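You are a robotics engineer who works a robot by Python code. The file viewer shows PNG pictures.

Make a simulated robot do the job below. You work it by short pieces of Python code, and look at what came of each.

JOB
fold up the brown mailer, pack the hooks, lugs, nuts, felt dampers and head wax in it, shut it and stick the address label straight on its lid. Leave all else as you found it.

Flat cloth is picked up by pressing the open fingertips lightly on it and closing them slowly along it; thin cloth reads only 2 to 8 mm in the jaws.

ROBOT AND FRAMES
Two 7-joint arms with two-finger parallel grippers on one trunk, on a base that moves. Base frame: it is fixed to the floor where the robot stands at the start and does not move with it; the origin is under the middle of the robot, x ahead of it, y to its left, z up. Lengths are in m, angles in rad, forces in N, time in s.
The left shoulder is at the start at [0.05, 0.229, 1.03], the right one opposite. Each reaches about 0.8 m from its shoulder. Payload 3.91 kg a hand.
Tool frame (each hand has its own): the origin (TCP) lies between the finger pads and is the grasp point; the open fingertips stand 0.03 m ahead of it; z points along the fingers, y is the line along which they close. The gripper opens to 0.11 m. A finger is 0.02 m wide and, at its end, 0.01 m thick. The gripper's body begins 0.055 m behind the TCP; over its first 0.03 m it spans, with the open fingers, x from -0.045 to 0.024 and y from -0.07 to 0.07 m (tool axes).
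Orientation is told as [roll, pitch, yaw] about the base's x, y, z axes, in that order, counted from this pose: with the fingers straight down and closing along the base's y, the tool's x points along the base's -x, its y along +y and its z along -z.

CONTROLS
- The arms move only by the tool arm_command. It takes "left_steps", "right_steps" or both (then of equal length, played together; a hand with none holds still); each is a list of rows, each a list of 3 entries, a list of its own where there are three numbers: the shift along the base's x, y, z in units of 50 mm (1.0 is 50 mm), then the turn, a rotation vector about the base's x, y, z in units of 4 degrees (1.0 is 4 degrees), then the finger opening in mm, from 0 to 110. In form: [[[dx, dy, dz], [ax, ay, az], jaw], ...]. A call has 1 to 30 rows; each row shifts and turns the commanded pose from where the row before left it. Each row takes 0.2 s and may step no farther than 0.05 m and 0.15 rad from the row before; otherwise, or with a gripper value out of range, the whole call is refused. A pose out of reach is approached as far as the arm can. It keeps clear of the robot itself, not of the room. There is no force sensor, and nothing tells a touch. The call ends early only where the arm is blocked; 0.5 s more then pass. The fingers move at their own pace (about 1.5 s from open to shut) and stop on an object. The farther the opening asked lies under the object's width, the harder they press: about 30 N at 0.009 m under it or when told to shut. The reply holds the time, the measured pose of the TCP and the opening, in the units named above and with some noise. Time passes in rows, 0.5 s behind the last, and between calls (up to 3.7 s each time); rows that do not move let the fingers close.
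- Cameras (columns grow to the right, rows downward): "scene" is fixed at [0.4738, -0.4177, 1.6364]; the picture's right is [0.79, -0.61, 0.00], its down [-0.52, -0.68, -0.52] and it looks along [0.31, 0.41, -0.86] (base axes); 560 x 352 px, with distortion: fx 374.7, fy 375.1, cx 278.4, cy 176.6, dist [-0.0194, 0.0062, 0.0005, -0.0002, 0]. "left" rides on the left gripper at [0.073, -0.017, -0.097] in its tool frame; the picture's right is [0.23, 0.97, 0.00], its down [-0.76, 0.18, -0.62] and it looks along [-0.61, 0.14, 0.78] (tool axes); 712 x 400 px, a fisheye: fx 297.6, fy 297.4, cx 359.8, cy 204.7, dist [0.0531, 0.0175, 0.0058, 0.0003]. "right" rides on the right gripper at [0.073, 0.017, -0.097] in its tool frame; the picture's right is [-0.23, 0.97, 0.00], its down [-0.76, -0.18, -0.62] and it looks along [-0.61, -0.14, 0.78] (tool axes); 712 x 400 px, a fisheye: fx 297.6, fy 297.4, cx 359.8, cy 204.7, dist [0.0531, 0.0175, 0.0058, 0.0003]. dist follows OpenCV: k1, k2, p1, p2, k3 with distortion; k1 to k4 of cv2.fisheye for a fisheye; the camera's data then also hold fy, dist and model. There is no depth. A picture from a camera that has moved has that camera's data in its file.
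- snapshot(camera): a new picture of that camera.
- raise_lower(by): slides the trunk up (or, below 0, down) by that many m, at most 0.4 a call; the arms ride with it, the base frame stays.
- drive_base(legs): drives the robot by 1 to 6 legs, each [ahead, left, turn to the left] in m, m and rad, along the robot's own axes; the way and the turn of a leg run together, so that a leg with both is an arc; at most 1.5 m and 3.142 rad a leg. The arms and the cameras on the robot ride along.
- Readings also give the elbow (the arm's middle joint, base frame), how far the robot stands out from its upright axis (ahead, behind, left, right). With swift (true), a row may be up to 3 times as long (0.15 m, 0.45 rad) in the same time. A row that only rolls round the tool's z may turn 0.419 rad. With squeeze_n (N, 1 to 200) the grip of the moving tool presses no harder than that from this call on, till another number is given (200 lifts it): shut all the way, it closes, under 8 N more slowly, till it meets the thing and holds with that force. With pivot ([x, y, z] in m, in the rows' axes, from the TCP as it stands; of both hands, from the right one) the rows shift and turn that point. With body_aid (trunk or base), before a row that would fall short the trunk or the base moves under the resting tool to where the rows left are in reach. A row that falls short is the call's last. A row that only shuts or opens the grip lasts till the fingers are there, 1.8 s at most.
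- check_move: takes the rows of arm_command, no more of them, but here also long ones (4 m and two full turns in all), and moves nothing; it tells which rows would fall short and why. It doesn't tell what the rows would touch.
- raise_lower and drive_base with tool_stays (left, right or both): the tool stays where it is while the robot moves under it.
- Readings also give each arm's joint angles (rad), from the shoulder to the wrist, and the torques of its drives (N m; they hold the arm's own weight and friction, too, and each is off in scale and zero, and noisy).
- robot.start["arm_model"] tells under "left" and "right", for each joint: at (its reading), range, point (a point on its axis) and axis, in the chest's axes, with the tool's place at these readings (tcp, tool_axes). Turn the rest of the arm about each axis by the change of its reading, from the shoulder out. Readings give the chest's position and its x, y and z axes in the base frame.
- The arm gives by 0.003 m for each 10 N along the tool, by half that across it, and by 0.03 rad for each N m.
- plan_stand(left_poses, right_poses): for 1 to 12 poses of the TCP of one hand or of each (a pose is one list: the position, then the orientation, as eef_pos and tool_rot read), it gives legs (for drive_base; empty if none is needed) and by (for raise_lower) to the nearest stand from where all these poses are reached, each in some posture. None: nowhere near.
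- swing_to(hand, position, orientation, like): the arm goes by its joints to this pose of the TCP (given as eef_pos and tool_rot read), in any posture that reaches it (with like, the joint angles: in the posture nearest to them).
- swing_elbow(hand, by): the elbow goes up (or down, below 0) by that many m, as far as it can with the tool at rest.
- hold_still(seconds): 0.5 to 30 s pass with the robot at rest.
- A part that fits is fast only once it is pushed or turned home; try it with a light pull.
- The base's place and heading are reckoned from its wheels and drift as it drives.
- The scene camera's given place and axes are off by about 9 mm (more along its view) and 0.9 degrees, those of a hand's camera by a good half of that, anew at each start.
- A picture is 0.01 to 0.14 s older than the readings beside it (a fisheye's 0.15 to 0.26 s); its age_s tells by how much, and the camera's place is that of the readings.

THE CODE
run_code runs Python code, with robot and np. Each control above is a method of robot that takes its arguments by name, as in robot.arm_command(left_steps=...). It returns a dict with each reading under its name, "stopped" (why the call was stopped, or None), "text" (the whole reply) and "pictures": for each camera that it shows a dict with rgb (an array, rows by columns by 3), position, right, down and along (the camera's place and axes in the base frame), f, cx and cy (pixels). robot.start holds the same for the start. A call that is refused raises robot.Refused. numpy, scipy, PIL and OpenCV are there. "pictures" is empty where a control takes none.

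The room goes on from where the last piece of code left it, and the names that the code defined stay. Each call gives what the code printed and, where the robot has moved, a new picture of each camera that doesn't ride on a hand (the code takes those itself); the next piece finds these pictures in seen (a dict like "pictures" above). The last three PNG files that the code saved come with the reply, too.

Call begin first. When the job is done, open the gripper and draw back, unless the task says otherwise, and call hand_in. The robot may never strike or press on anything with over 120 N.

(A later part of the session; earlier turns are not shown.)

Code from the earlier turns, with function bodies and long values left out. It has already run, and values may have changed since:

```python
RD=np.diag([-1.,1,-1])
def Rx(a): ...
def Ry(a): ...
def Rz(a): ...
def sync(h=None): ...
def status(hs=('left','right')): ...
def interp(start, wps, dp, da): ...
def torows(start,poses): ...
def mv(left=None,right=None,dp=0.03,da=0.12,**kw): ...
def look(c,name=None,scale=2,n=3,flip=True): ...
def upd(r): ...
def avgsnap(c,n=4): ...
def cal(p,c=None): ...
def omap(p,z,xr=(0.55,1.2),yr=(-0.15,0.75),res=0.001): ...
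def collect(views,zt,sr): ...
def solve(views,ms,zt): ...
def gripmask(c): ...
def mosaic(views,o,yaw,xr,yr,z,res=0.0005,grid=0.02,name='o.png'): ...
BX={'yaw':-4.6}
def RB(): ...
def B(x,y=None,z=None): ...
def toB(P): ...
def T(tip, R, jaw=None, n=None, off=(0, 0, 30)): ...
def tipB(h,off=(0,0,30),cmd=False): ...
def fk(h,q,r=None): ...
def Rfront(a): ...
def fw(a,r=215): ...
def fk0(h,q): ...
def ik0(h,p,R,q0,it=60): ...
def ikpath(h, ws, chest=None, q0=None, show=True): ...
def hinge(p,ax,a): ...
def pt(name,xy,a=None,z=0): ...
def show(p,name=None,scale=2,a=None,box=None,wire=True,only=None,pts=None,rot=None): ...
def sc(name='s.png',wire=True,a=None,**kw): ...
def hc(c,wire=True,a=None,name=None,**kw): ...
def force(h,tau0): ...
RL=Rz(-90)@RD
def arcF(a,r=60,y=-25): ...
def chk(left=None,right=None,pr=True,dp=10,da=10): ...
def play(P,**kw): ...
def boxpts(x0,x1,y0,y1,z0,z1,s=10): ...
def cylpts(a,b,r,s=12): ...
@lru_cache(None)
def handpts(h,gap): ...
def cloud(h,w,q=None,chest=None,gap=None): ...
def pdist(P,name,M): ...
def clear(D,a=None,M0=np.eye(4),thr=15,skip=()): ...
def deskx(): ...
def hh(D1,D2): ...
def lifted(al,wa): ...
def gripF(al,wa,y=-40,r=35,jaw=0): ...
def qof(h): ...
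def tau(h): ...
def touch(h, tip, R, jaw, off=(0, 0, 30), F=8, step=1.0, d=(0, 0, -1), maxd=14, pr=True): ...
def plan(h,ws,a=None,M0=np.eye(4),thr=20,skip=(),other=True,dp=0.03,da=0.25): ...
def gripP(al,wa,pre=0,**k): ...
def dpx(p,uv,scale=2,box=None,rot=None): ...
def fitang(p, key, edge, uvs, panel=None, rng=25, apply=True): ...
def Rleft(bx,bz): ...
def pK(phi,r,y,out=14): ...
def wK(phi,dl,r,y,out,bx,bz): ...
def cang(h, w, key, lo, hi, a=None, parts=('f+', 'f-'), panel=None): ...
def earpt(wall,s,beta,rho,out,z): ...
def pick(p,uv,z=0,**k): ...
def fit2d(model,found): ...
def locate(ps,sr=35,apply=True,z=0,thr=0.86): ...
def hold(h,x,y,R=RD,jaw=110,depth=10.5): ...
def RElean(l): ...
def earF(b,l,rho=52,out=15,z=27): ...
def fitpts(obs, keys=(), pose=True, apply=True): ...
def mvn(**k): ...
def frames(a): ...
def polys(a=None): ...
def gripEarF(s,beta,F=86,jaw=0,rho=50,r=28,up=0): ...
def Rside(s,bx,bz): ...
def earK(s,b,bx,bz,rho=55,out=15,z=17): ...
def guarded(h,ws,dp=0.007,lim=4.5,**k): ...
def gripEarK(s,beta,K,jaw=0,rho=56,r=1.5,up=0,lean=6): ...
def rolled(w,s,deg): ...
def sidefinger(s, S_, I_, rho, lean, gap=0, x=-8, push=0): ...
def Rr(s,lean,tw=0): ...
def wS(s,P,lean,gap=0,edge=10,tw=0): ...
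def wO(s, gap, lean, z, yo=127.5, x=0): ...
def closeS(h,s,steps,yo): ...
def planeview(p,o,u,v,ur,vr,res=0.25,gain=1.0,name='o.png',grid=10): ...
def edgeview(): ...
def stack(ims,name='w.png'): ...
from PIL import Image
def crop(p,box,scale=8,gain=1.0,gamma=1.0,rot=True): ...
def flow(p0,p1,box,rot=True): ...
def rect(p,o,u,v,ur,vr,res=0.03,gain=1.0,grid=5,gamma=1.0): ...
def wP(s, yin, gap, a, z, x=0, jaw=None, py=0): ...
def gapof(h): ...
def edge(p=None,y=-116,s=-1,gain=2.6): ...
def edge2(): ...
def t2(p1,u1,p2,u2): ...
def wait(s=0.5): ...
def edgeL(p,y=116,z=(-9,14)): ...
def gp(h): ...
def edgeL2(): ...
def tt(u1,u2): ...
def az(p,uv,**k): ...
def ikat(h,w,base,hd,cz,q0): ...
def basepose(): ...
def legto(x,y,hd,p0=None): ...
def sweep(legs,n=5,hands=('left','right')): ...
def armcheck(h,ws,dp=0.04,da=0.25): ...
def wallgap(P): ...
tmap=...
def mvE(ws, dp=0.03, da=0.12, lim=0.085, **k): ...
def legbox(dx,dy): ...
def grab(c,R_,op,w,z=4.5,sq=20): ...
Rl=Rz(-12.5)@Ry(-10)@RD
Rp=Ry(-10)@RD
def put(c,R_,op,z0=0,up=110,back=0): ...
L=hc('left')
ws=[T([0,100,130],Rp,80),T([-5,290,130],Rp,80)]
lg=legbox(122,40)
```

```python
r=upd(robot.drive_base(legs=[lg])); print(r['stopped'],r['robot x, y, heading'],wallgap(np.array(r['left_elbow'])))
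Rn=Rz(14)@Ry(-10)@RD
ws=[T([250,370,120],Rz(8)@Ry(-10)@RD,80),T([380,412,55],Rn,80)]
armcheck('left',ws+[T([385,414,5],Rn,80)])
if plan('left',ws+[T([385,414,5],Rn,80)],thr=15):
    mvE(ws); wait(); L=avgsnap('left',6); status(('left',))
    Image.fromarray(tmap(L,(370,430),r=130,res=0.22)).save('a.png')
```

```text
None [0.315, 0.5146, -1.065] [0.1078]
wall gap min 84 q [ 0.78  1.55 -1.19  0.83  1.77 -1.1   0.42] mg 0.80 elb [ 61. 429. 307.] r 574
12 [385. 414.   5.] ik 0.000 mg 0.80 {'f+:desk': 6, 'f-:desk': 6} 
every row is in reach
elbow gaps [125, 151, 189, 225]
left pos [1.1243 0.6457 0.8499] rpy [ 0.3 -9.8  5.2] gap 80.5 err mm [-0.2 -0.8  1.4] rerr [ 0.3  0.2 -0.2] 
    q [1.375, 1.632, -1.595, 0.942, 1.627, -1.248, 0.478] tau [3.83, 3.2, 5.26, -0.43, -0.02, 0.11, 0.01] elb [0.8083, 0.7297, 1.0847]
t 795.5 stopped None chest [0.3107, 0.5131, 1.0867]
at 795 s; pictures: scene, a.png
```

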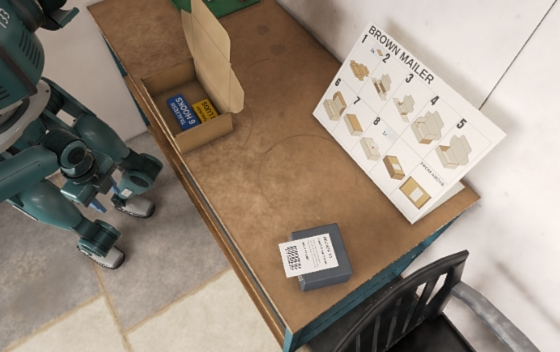

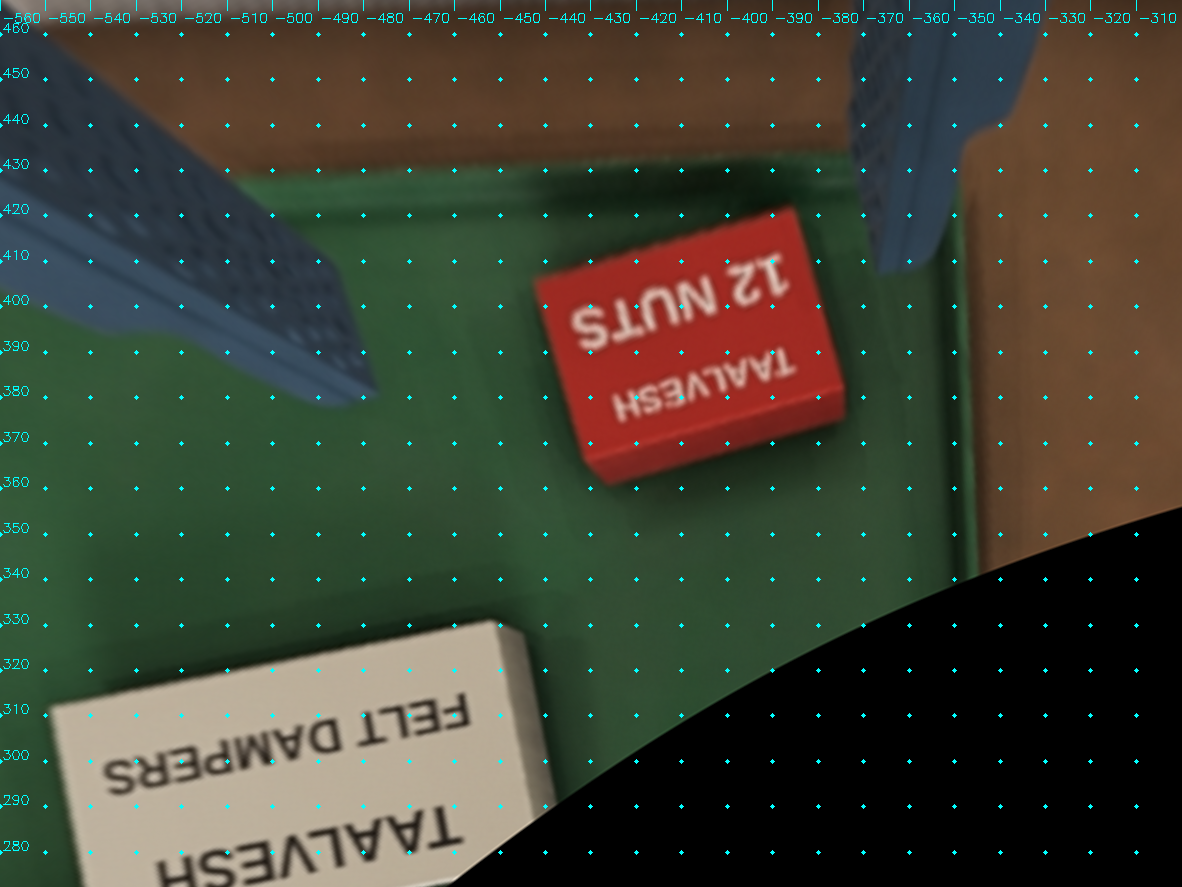

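```python
Rn=Rz(15)@Ry(-10)@RD
grab([394,408.4],Rn,70,59.5)
L=hc('left',wire=False,name='l0.png')
ws=[T([250,370,120],Rz(8)@Ry(-10)@RD),T([120,330,125],Rp)]
if chk(left=ws): mvE(ws)
lg=legbox(-122,-40); sweep([lg],2,hands=('left',))
r=upd(robot.drive_base(legs=[lg])); print(r['stopped'],r['robot x, y, heading'])
ws=[T([5,170,125],Rp),T([15,55,115],Rp)]
if plan('left',ws+[T([39,57,60],Rp),T([39,57,5],Rp,70)],thr=12):
    mvE(ws); wait(); L=hc('left'); status(('left',))
```

```text
lag 1.8; lag 1.0; 
[393.8 407.8   5.5] [-0.5  1.   2.6]
gap 59.4
gap 59.4
every row is in reach
elbow gaps [171, 131, 113, 107]
[ 0.252  0.504 -1.065] [('l', {}, 93)]
[ 0.189  0.493 -1.065] [('l', {}, 110)]
None [0.1836, 0.4895, -1.071]
11 [39. 57. 33.] ik 0.000 mg 0.50 {'f+:KL': 5, 'f+:TL': 9, 'f+:IL': 9} 
12 [39. 57.  5.] ik 0.000 mg 0.40 {'f+:floor': 4, 'f+:KL': 4, 'f+:TL': 9, 'f+:IL': 9, 'f+:desk': 6, 'f-:floor': 4, 'f-:desk': 6, 'body:KL': 5, 'body:SL': 8, 'body:TL': 3, 'body:IL': 3} 
every row is in reach
elbow gaps [188, 255, 312]
left pos [0.7112 0.35   0.9085] rpy [  0.  -10.   -8.4] gap 59.3 err mm [ 0.7  1.1 -0. ] rerr [0.  0.  0.1] 
    q [1.302, 1.435, -1.232, 2.093, 1.401, -1.649, 1.559] tau [6.96, 2.43, 6.04, 0.47, -0.09, -0.02, 0.04] elb [0.7041, 0.6543, 1.0736]
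t 812.5 stopped None chest [0.1836, 0.4925, 1.0814]
at 812 s; pictures: scene, l0.png, left.png
```

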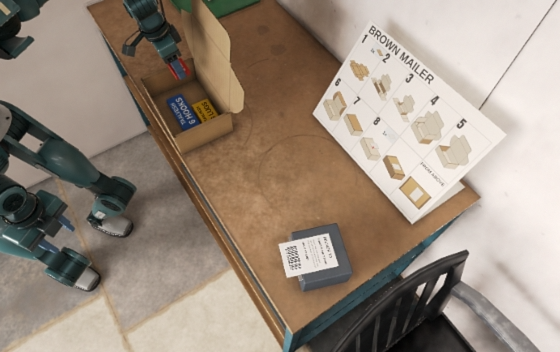

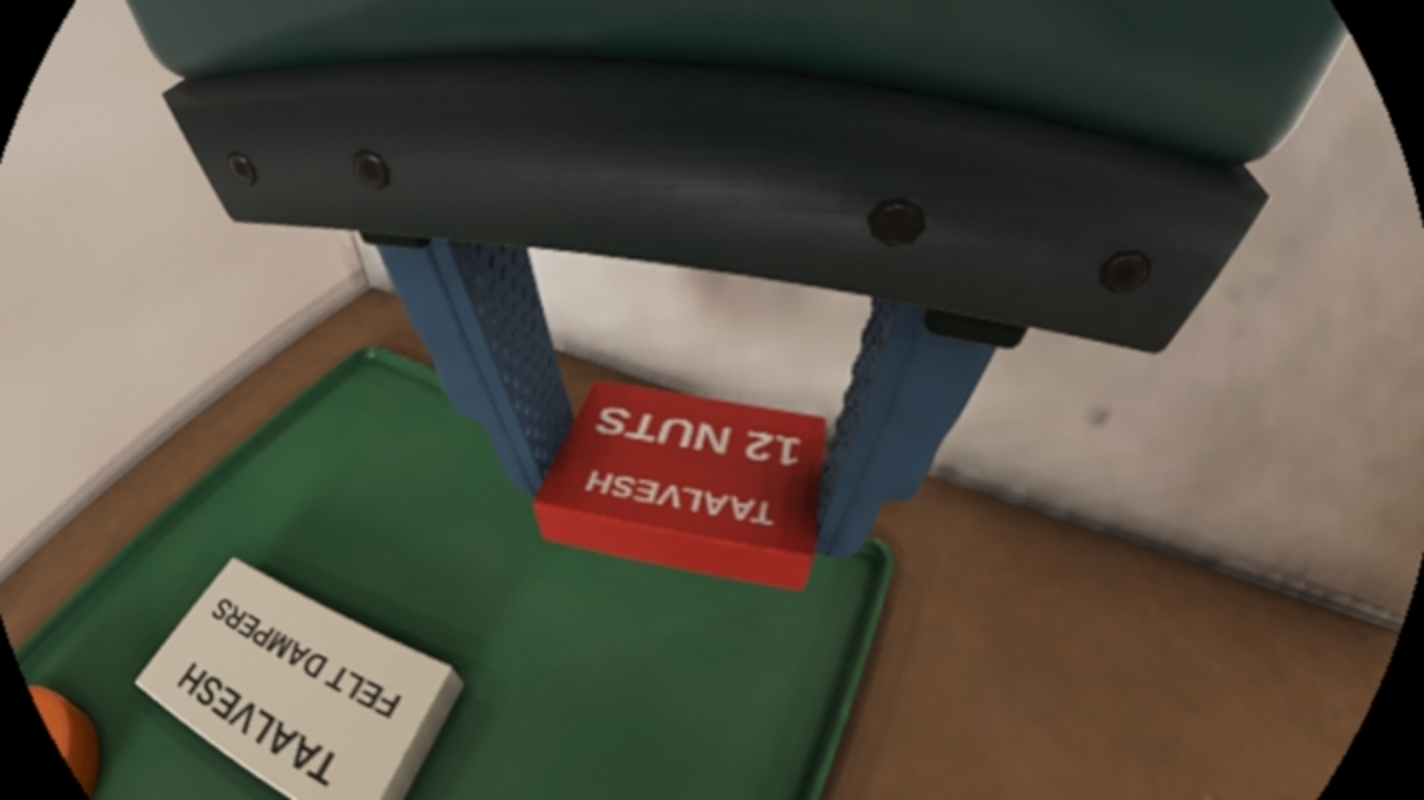

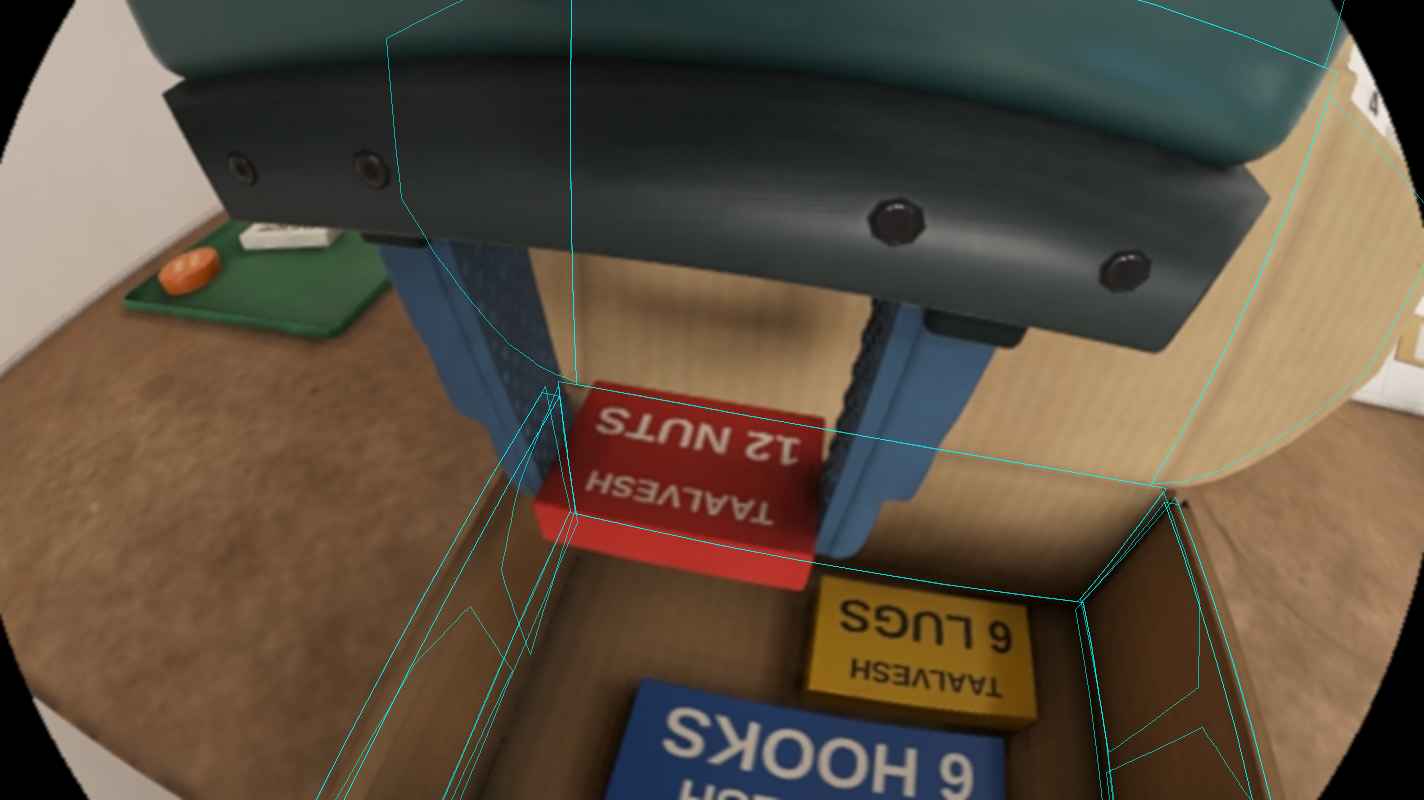

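```python
print(pick(L,[(821,576),(1028,603),(1037,717),(808,690),(643,679),(1004,738)],z=17).round(1))
print(pick(L,[(1186,503)],z=76).round(1))
```

```text
[[ 60.7   7.1  17. ]
 [ 62.7 -83.6  17. ]
 [ 12.4 -82.1  17. ]
 [ 11.6   6.9  17. ]
 [  2.8  65.1  17. ]
 [  3.1 -67.8  17. ]]
[  78.  -129.2   76. ]
at 812 s; pictures: none, as the robot has not moved
```

```python
BX['o']=B(-2,-1,0)
mv(left=T([36,57,60],Rp),dp=0.02)
put([36,57],Rp,68,back=25)
L=hc('left',name='l0.png')
Rf=Rz(11.6)@Rx(8)@RL
ws=[T([-5,200,130],Rz(-40)@RD,80),T([0,290,130],Rz(-70)@RD,80)]
if plan('left',ws,thr=20): mvE(ws)
lg=legbox(110,30); sweep([lg],2,hands=('left',))
```

```text
9 [36.2 57.   9. ] [0.3 1.4 1. ]
6 [36.2 57.   8.7] [ 0.3 -0.7 -6.5]
every row is in reach
elbow gaps [243, 195, 166, 154]
[ 0.24   0.496 -1.071] [('l', {}, 108)]
[ 0.296  0.503 -1.071] [('l', {}, 96)]
at 824 s; pictures: scene, l0.png
```

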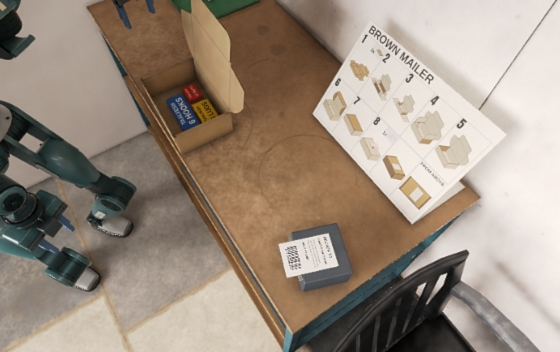

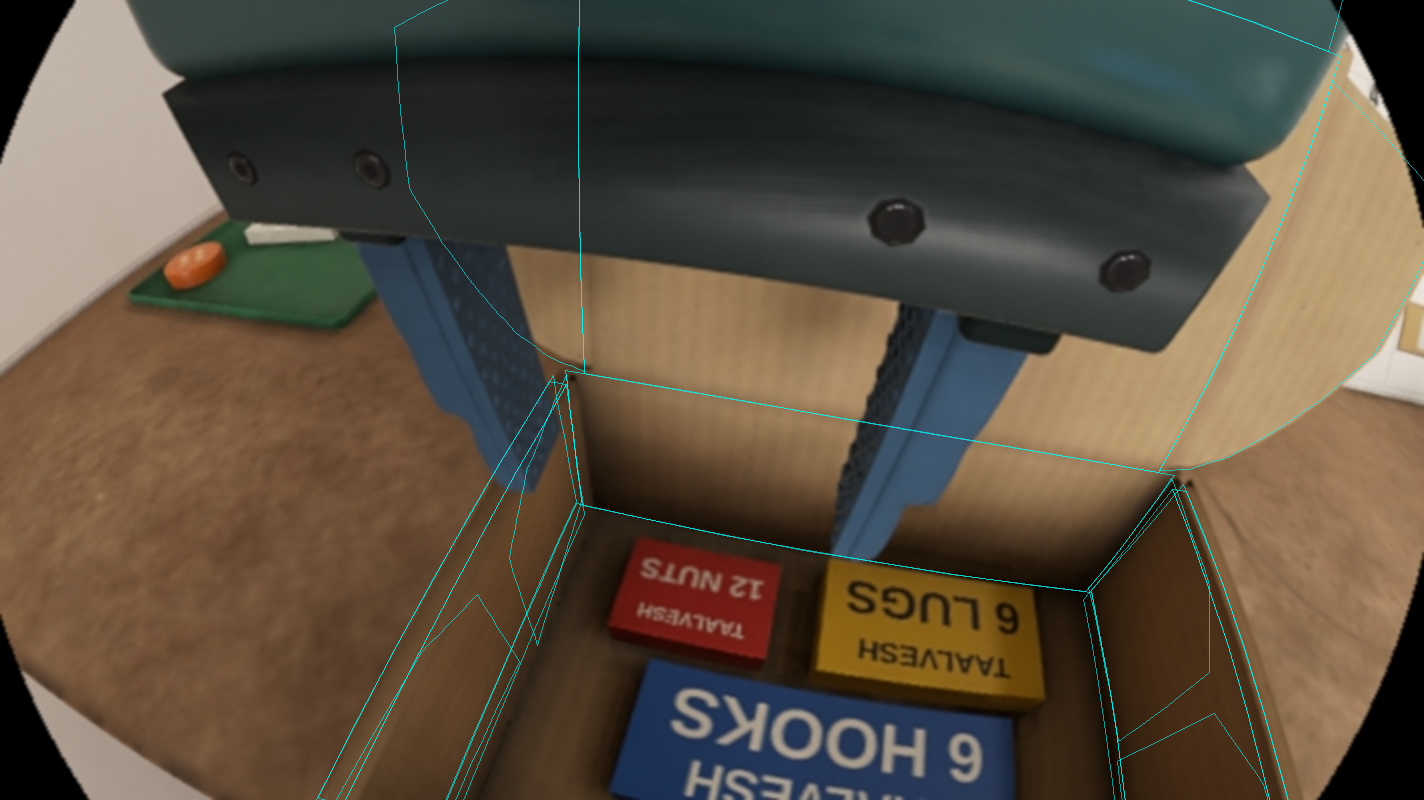

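```python
r=upd(robot.drive_base(legs=[lg])); print(r['stopped'],r['robot x, y, heading'],wallgap(np.array(r['left_elbow'])))
Rf=Rz(11)@Rx(6)@RL
ws=[T([220,420,110],Rf,80),T([292,498,55],Rf,80)]
armcheck('left',ws+[T([292,498,5],Rf,80)])
if plan('left',ws+[T([292,498,5],Rf,80)],thr=15):
    mvE(ws); wait(); L=avgsnap('left',6); status(('left',))
    Image.fromarray(tmap(L,(260,510),r=130,res=0.22)).save('a.png')
```

```text
None [0.2976, 0.5068, -1.065] [0.1279]
wall gap min 98 q [ 0.96  1.75 -1.58  0.95  1.93 -1.18 -1.32] mg 0.81 elb [ 18. 462. 337.] r 560
10 [292. 498.   5.] ik 0.000 mg 0.81 {'f+:desk': 6, 'f-:desk': 6} 
every row is in reach
elbow gaps [137, 156, 191]
left pos [1.0539 0.7387 0.849 ] rpy [ -0.1   6.2 -87.5] gap 80.2 err mm [ 0.5 -2.6  0.2] rerr [0.2 0.1 0. ] 
    q [1.361, 1.813, -1.649, 1.002, 1.663, -1.395, -1.274] tau [0.54, 3.43, 5.23, -0.79, -0.09, -0.09, 0.06] elb [0.7644, 0.7683, 1.0981]
t 829.6 stopped None chest [0.2976, 0.5055, 1.0872]
at 830 s; pictures: scene, a.png
```

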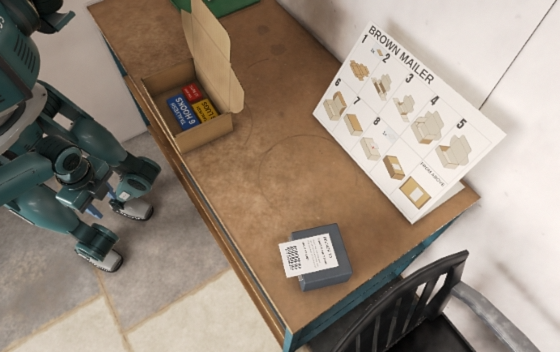

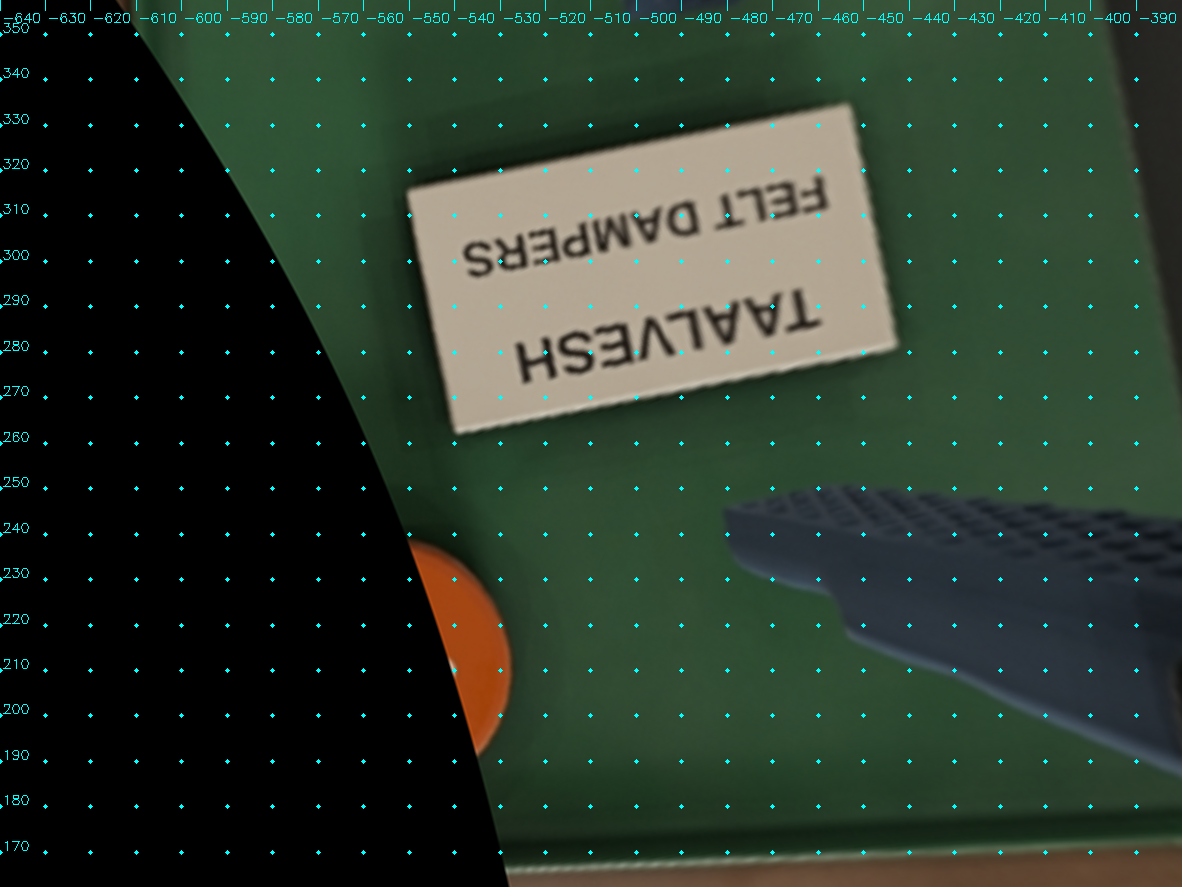

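```python
grab([298.6,496.4],Rf,72,54.5,sq=15)
Rp=Rx(6)@RL
ws=[T([220,420,120],Rf),T([110,330,125],Rp)]
if chk(left=ws): mvE(ws)
lg=legbox(-115,-35); sweep([lg],2,hands=('left',))
r=upd(robot.drive_base(legs=[lg])); print(r['stopped'],r['robot x, y, heading'])
ws=[T([-8,170,125],Rp),T([0,-30,115],Rp)]
if plan('left',ws+[T([6,-35,22],Rp,68)],thr=14):
    mvE(ws); wait(); L=hc('left'); status(('left',))
```

```text
lag 2.8; lag 2.0; 
[297.3 495.    5.2] [-0.1  0.8 -0.1]
gap 53.7
gap 53.7
every row is in reach
elbow gaps [156, 139, 131]
[ 0.239  0.498 -1.065] [('l', {}, 114)]
[ 0.179  0.489 -1.065] [('l', {}, 129)]
None [0.1756, 0.488, -1.069]
15 [  6. -35.  22.] ik 0.000 mg 0.13 {'body:D': 11} 
every row is in reach
elbow gaps [200, 260, 340, 425]
left pos [0.6864 0.2617 0.9076] rpy [  0.    6.  -98.5] gap 36.4 err mm [ 0.8 -0.9 -1.2] rerr [ 0. -0. -0.] 
    q [1.419, 1.077, -1.333, 1.754, 1.52, -1.791, 0.012] tau [10.59, 1.13, 6.3, 0.71, 0.04, -0.13, 0.0] elb [0.7129, 0.5384, 1.0643]
t 848.2 stopped None chest [0.1767, 0.4882, 1.0848]
at 848 s; pictures: scene, left.png
```

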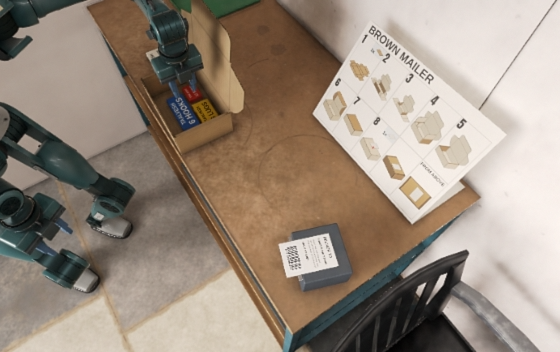

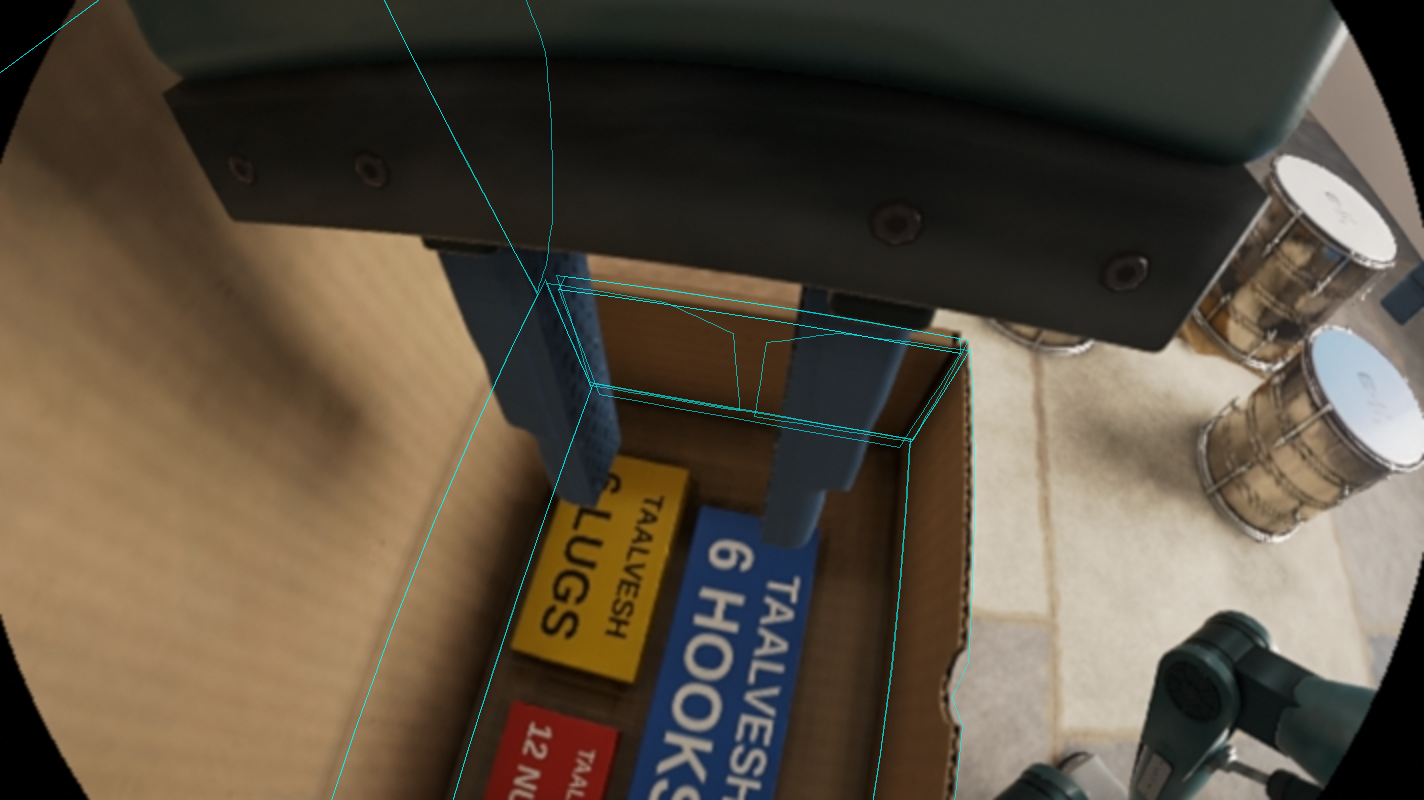

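```python
S=sc(wire=False,name='s0.png')
ws=[T([-5,120,140],Rz(-60)@RD,90),T([-5,250,140],Rz(-20)@RD,90)]
if plan('left',ws,thr=20): mvE(ws); wait()
L=hc('left',wire=False); S=sc(wire=False)
```

```text
every row is in reach
elbow gaps [338, 256, 206, 171]
at 853 s; pictures: scene, s0.png, left.png, s.png
```

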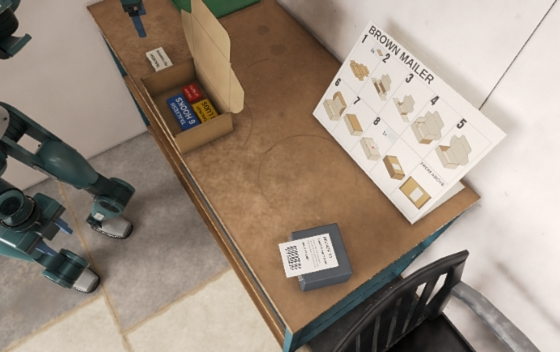

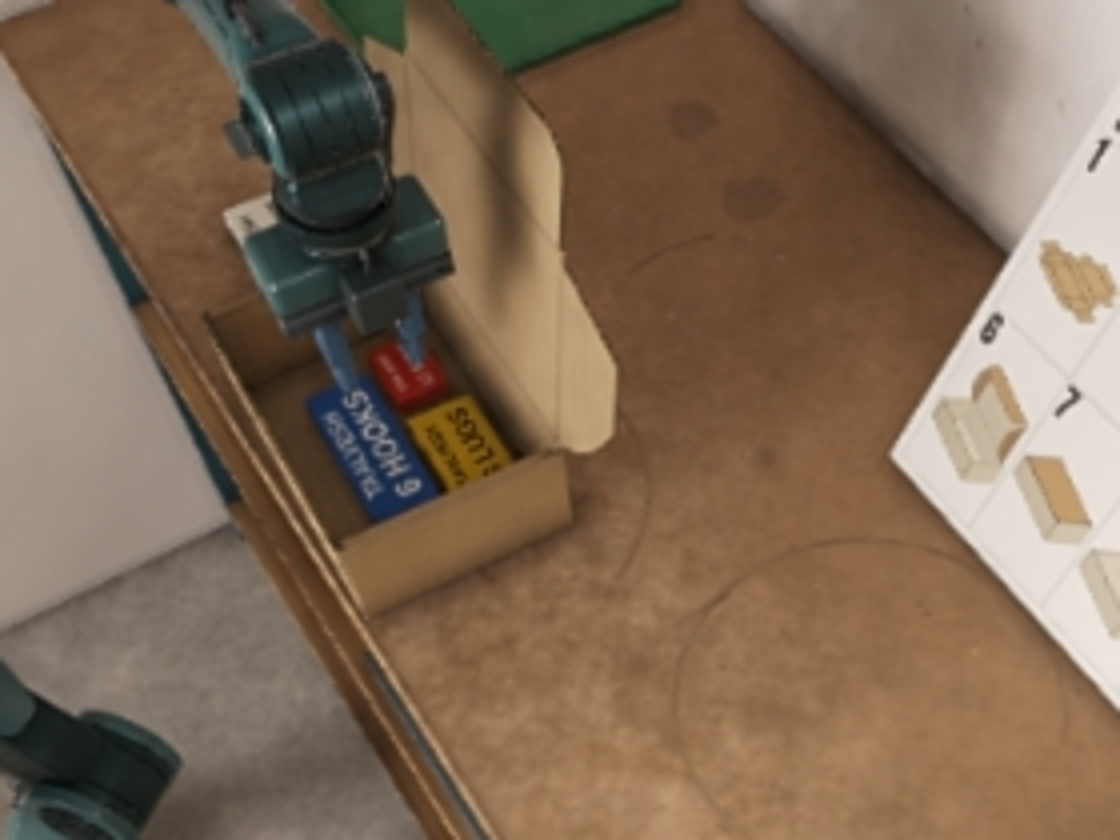

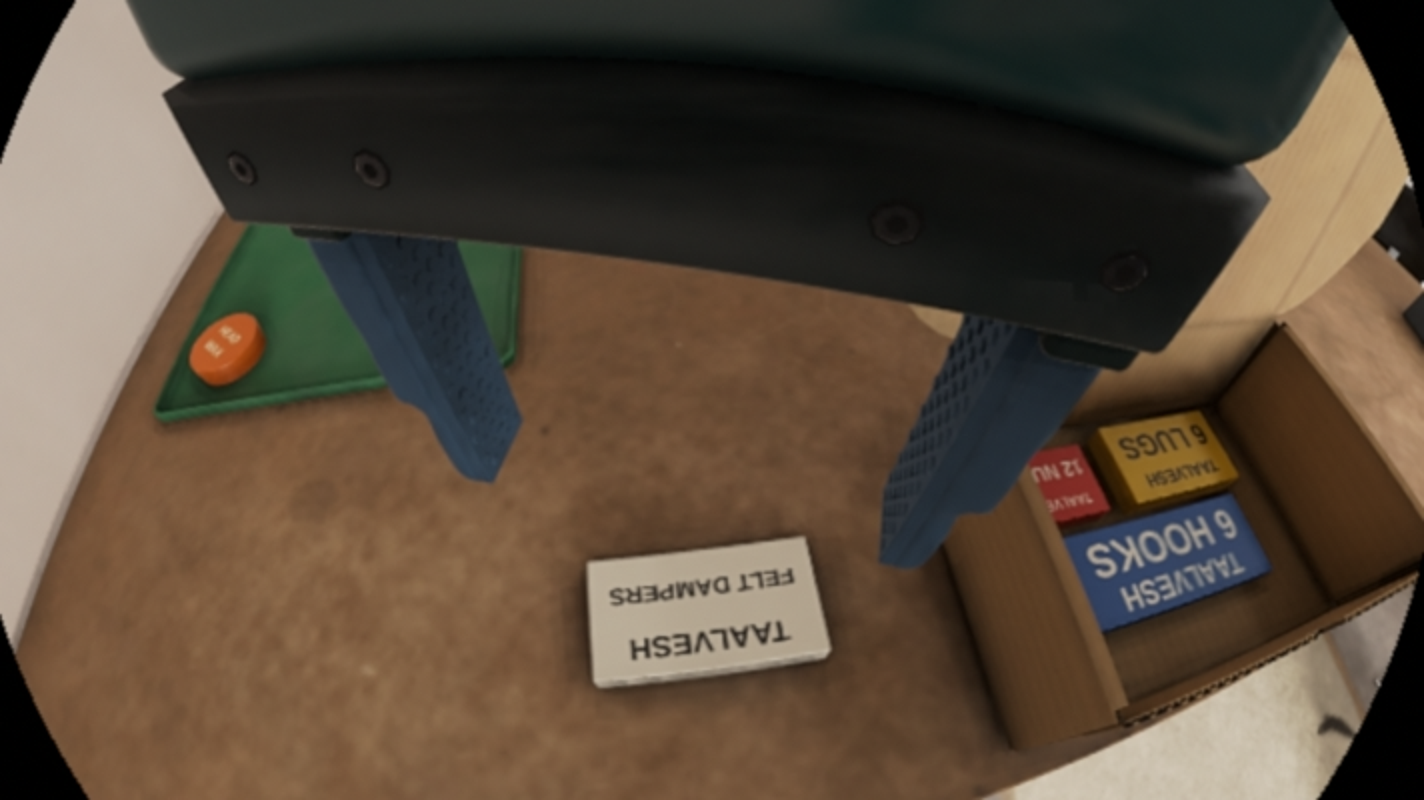

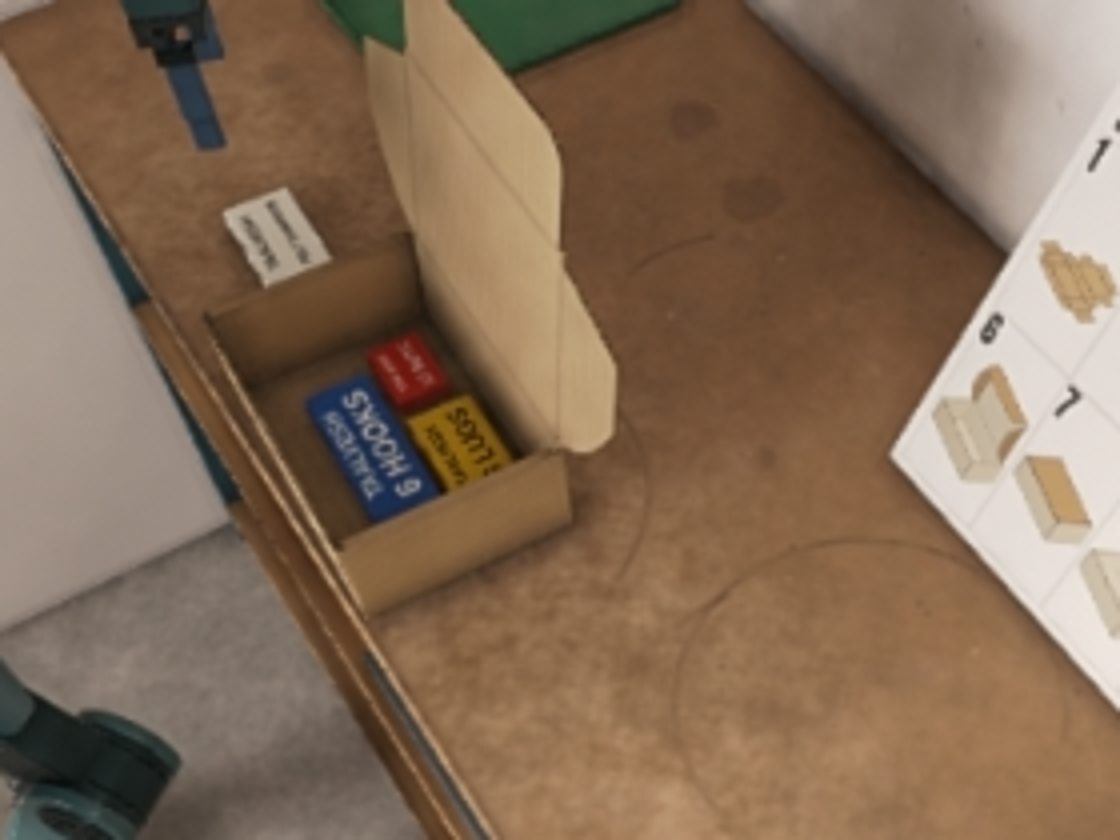

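```python
P=pick(L,[(587,561),(807,537),(830,650),(596,681)],z=14); print(P.round(1),P.mean(0).round(1))
d=(P[0]-P[1]+P[3]-P[2])[:2]; a=np.degrees(np.arctan2(d[1],d[0]))-90; print(a,np.linalg.norm(d)/2,np.linalg.norm(P[0]-P[3]),np.linalg.norm(P[1]-P[2]))
c=[float(P[:,0].mean()),float(P[:,1].mean())]
Rf=Rz(a)@Rx(0)@RL
ws=[T([c[0],c[1],60],Rf,76)]
if plan('left',ws+[T(c+[1],Rf,76)],thr=20):
    mvE(ws); wait(); L=avgsnap('left',6); status(('left',))
    Image.fromarray(tmap(L,c,z=14,r=110,res=0.2)).save('a.png')
```

```text
[[ 35.4 292.9  14. ]
 [ 34.3 192.7  14. ]
 [-18.8 194.2  14. ]
 [-18.8 291.7  14. ]] [  8.1 242.9  14. ]
-0.31368748577710903 98.86422243108919 54.21524692402912 53.11356293286702
6 [  8. 243.   1.] ik 0.000 mg 0.46 {'f+:desk': 4, 'f-:desk': 4} 
every row is in reach
elbow gaps [173, 180, 181, 184]
left pos [0.7363 0.534  0.8529] rpy [  0.   -0.1 -98.9] gap 76.0 err mm [ 1.7 -0.3 -1.1] rerr [-0.1  0.  -0. ] 
    q [1.379, 2.023, -1.597, 2.105, 1.541, -1.356, -0.574] tau [0.63, 2.13, 5.86, 0.24, 0.06, -0.04, 0.06] elb [0.5996, 0.7938, 1.1066]
t 857.3 stopped None chest [0.177, 0.4895, 1.0856]
at 857 s; pictures: scene, a.png
```

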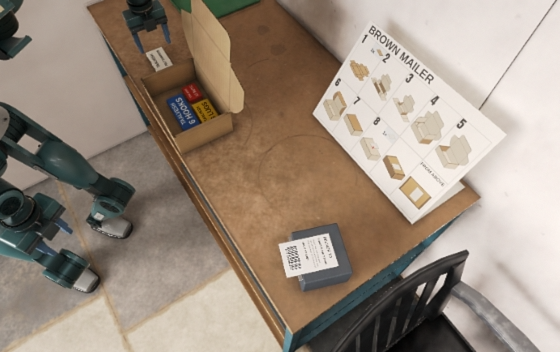

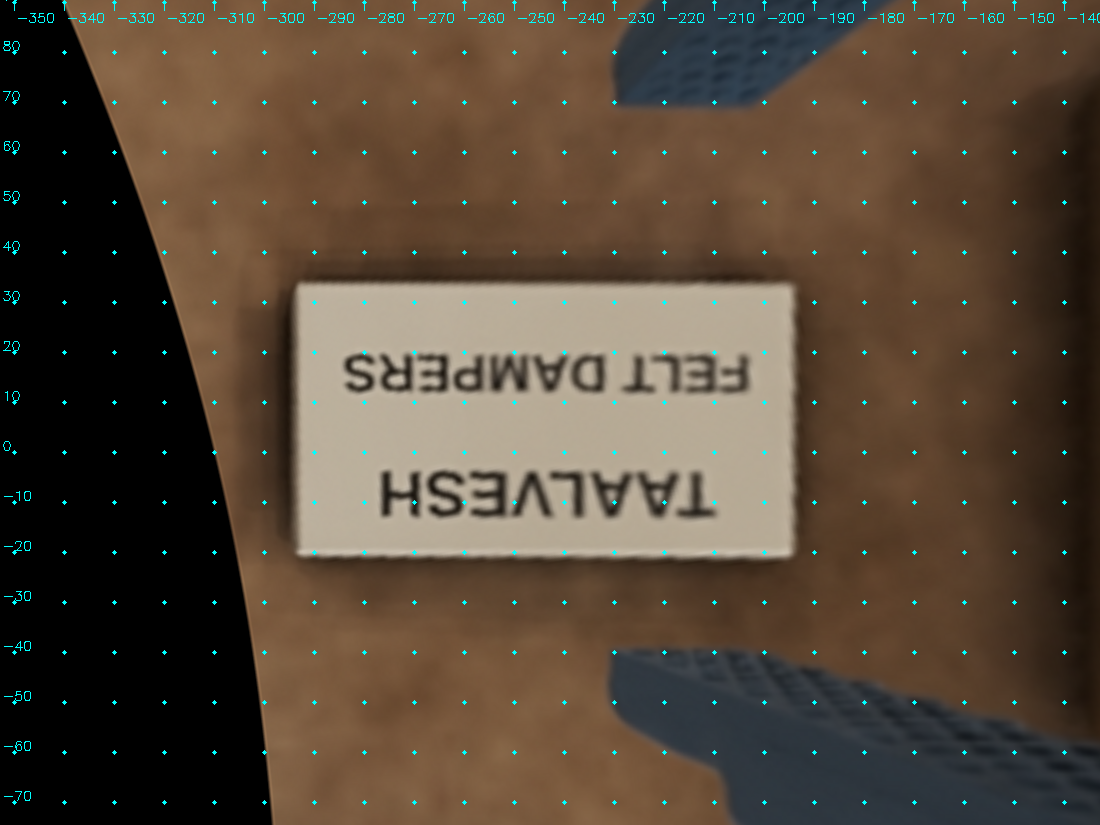

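```python
Rf=RL; c=[6.5,243.7]
mv(left=T(c+[24],Rf,72),dp=0.012); wait(); t0=tau('left')
ok=guarded('left',[T(c+[9],Rf,72),T(c+[0.5],Rf,72)],dp=0.006,lim=4); wait(); print(tipB('left').round(1),force('left',t0).round(1))
mv(left=T(c+[0.5],Rf,20),squeeze_n=24); wait(0.8); print(gp('left'))
for w in [T(c+[20],Rf),T([0,240,60],Rf),T([0,235,100],Rf),T([0,150,100],Rf),T([0,60,100],Rf),T([0,-30,100],Rf)]:
    mv(left=w,dp=0.015); print(gp('left'),end=' ')
    if gp('left')<50: raise RuntimeError('lost')
wait(); L=hc('left'); status(('left',))
```

```text
lag 2.2; lag 1.2; 
[  7.5 243.9  -0.4] [ 0.7 -0.9 -1.5]
53.0
53.0 53.0 53.0 53.0 53.0 53.0 left pos [0.6874 0.2655 0.8905] rpy [  0.    0.  -98.4] gap 53.0 err mm [ 1.3 -0.2 -3.5] rerr [0.  0.  0.1] 
    q [1.454, 1.166, -1.443, 1.822, 1.531, -1.6, 0.002] tau [10.09, 1.16, 6.41, 0.19, 0.06, -0.07, 0.03] elb [0.7108, 0.5668, 1.0732]
t 871.1 stopped None chest [0.178, 0.4871, 1.0878]
at 871 s; pictures: scene, left.png
```

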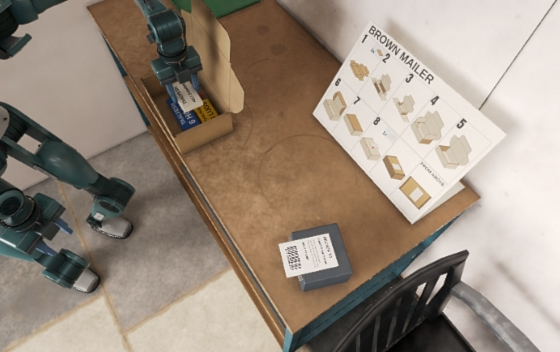

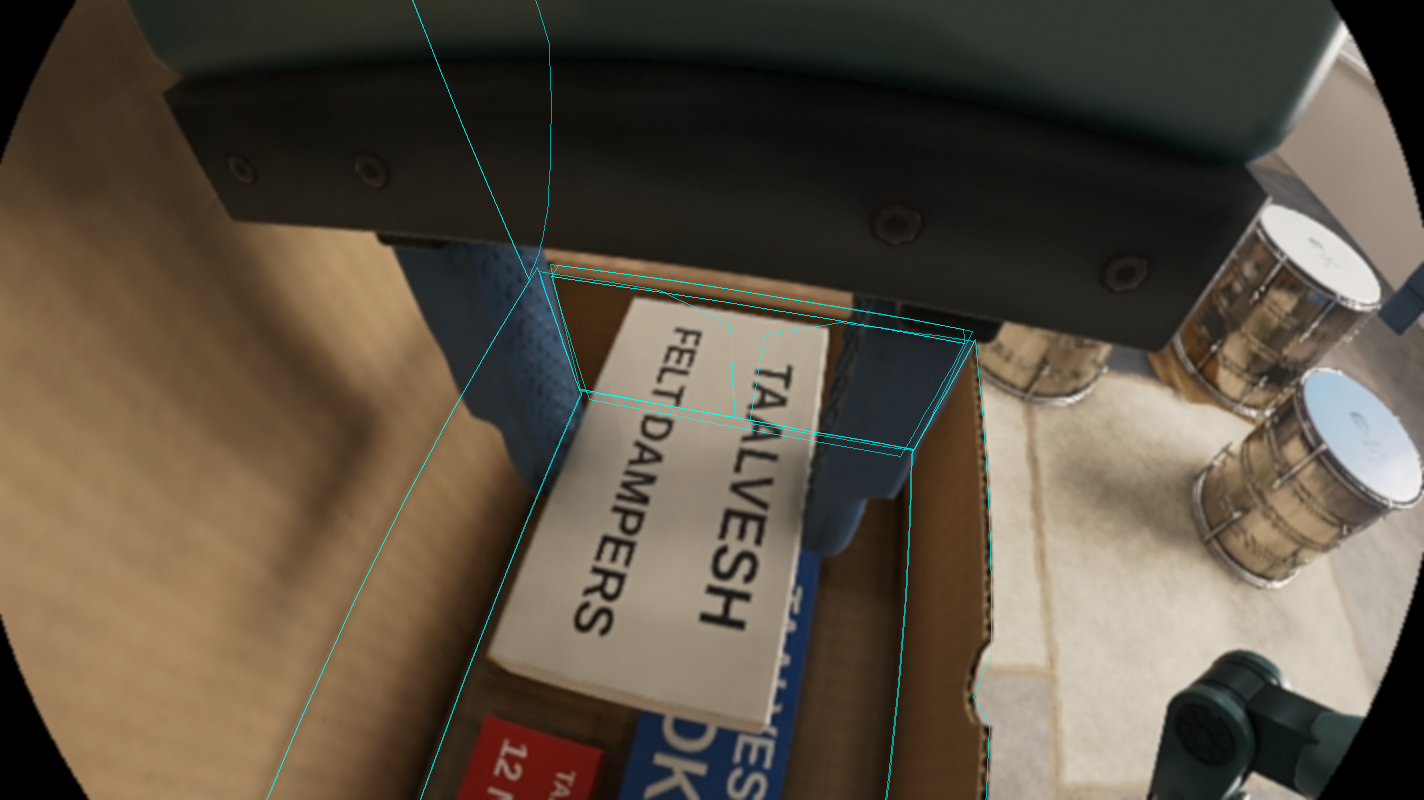

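```python
mv(left=T([5,-36,60],Rf),dp=0.015)
put([5,-36],Rf,66,z0=16,back=5)
L=hc('left',name='l0.png')
Rw=Rz(20)@Ry(-15)@RD
ws=[T([-5,150,130],Rz(-60)@RD,84),T([10,310,130],Rz(-20)@Ry(-5)@RD,84),T([130,450,110],Rz(10)@Ry(-12)@RD,84),T([205,552,55],Rw,84)]
armcheck('left',ws+[T([210,555,5],Rw,84)]); plan('left',ws+[T([210,555,5],Rw,84)],thr=15)
```

```text
9 [  6.6 -33.9  23. ] [-0.1  0.3 -0.2]
6 [  6.3 -33.5  19.4] [-0.4 -1.3 -1.5]
4.5 [  7.  -34.2  18.5] [ 0.1 -1.5 -1.7]
3 [  5.9 -35.3  17.1] [-0.4 -1.2 -1.4]
1.5 [  5.8 -35.4  17. ] [ 0.8 -2.  -4.7]
wall gap min 51 q [ 1.72  1.83 -2.17  0.7   1.87 -1.    0.11] mg 0.40 elb [-117.  446.  304.] r 587
26 [210. 555.   5.] ik 0.000 mg 0.40 {'f+:desk': 5, 'f-:desk': 5} 
every row is in reach
at 879 s; pictures: scene, l0.png
```

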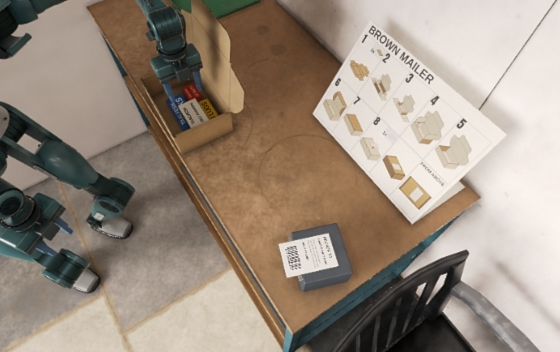

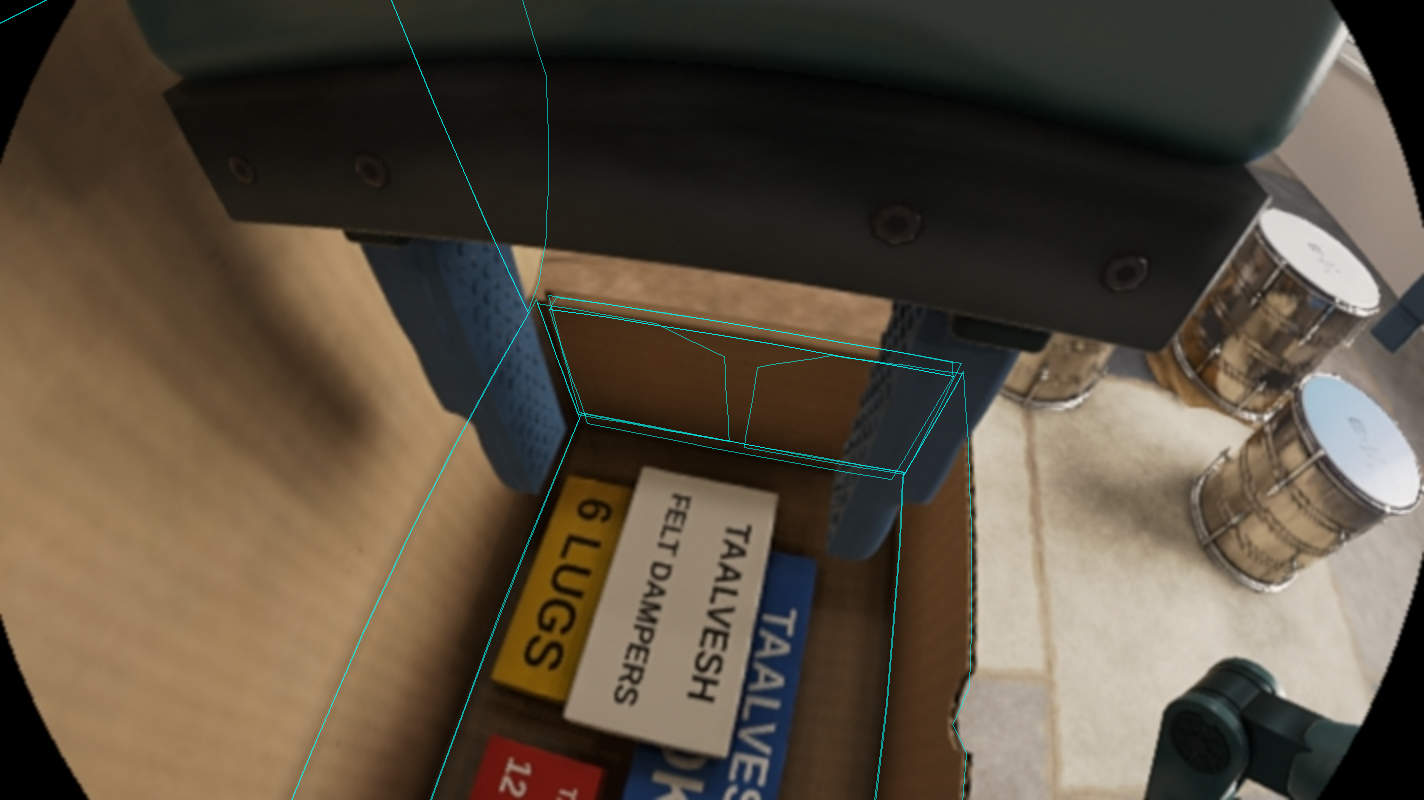

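```python
Rw=Rz(43)@Ry(-15)@RD
ws=[T([-5,150,130],Rz(-60)@RD,84),T([10,310,130],Rz(-20)@Ry(-5)@RD,84),T([130,450,110],Rz(20)@Ry(-12)@RD,84),T([205,550,52],Rw,84)]
armcheck('left',ws+[T([210,555,5],Rw,66)])
if plan('left',ws+[T([210,555,5],Rw,66)],thr=15):
    mvE(ws); wait(); L=avgsnap('left',6); status(('left',))
    Image.fromarray(np.hstack([tmap(L,(210,555),z=17,r=70,res=0.2),tmap(L,(210,555),z=0,r=70,res=0.2)])).save('a.png'); show(L,'l.png',wire=False)
```

```text
wall gap min 57 q [ 1.12  1.73 -1.94  0.71  2.14 -0.91  0.55] mg 0.63 elb [-95. 425. 331.] r 586
26 [210. 555.   5.] ik 0.000 mg 0.63 {'f+:desk': 5, 'f-:desk': 5} 
every row is in reach
elbow gaps [325, 252, 192, 154, 147, 153, 167, 195, 211]
left pos [0.9703 0.8057 0.8445] rpy [  0.  -14.8  34.3] gap 84.2 err mm [ 1.7  1.3 -0.5] rerr [-0.1  0.1 -0.2] 
    q [1.614, 1.864, -1.831, 0.822, 1.552, -1.194, 0.656] tau [-1.26, -0.71, 4.86, -0.51, -0.07, 0.17, 0.02] elb [0.6316, 0.7641, 1.0743]
t 888.9 stopped None chest [0.1786, 0.4876, 1.0833]
at 889 s; pictures: scene, a.png, l.png
```

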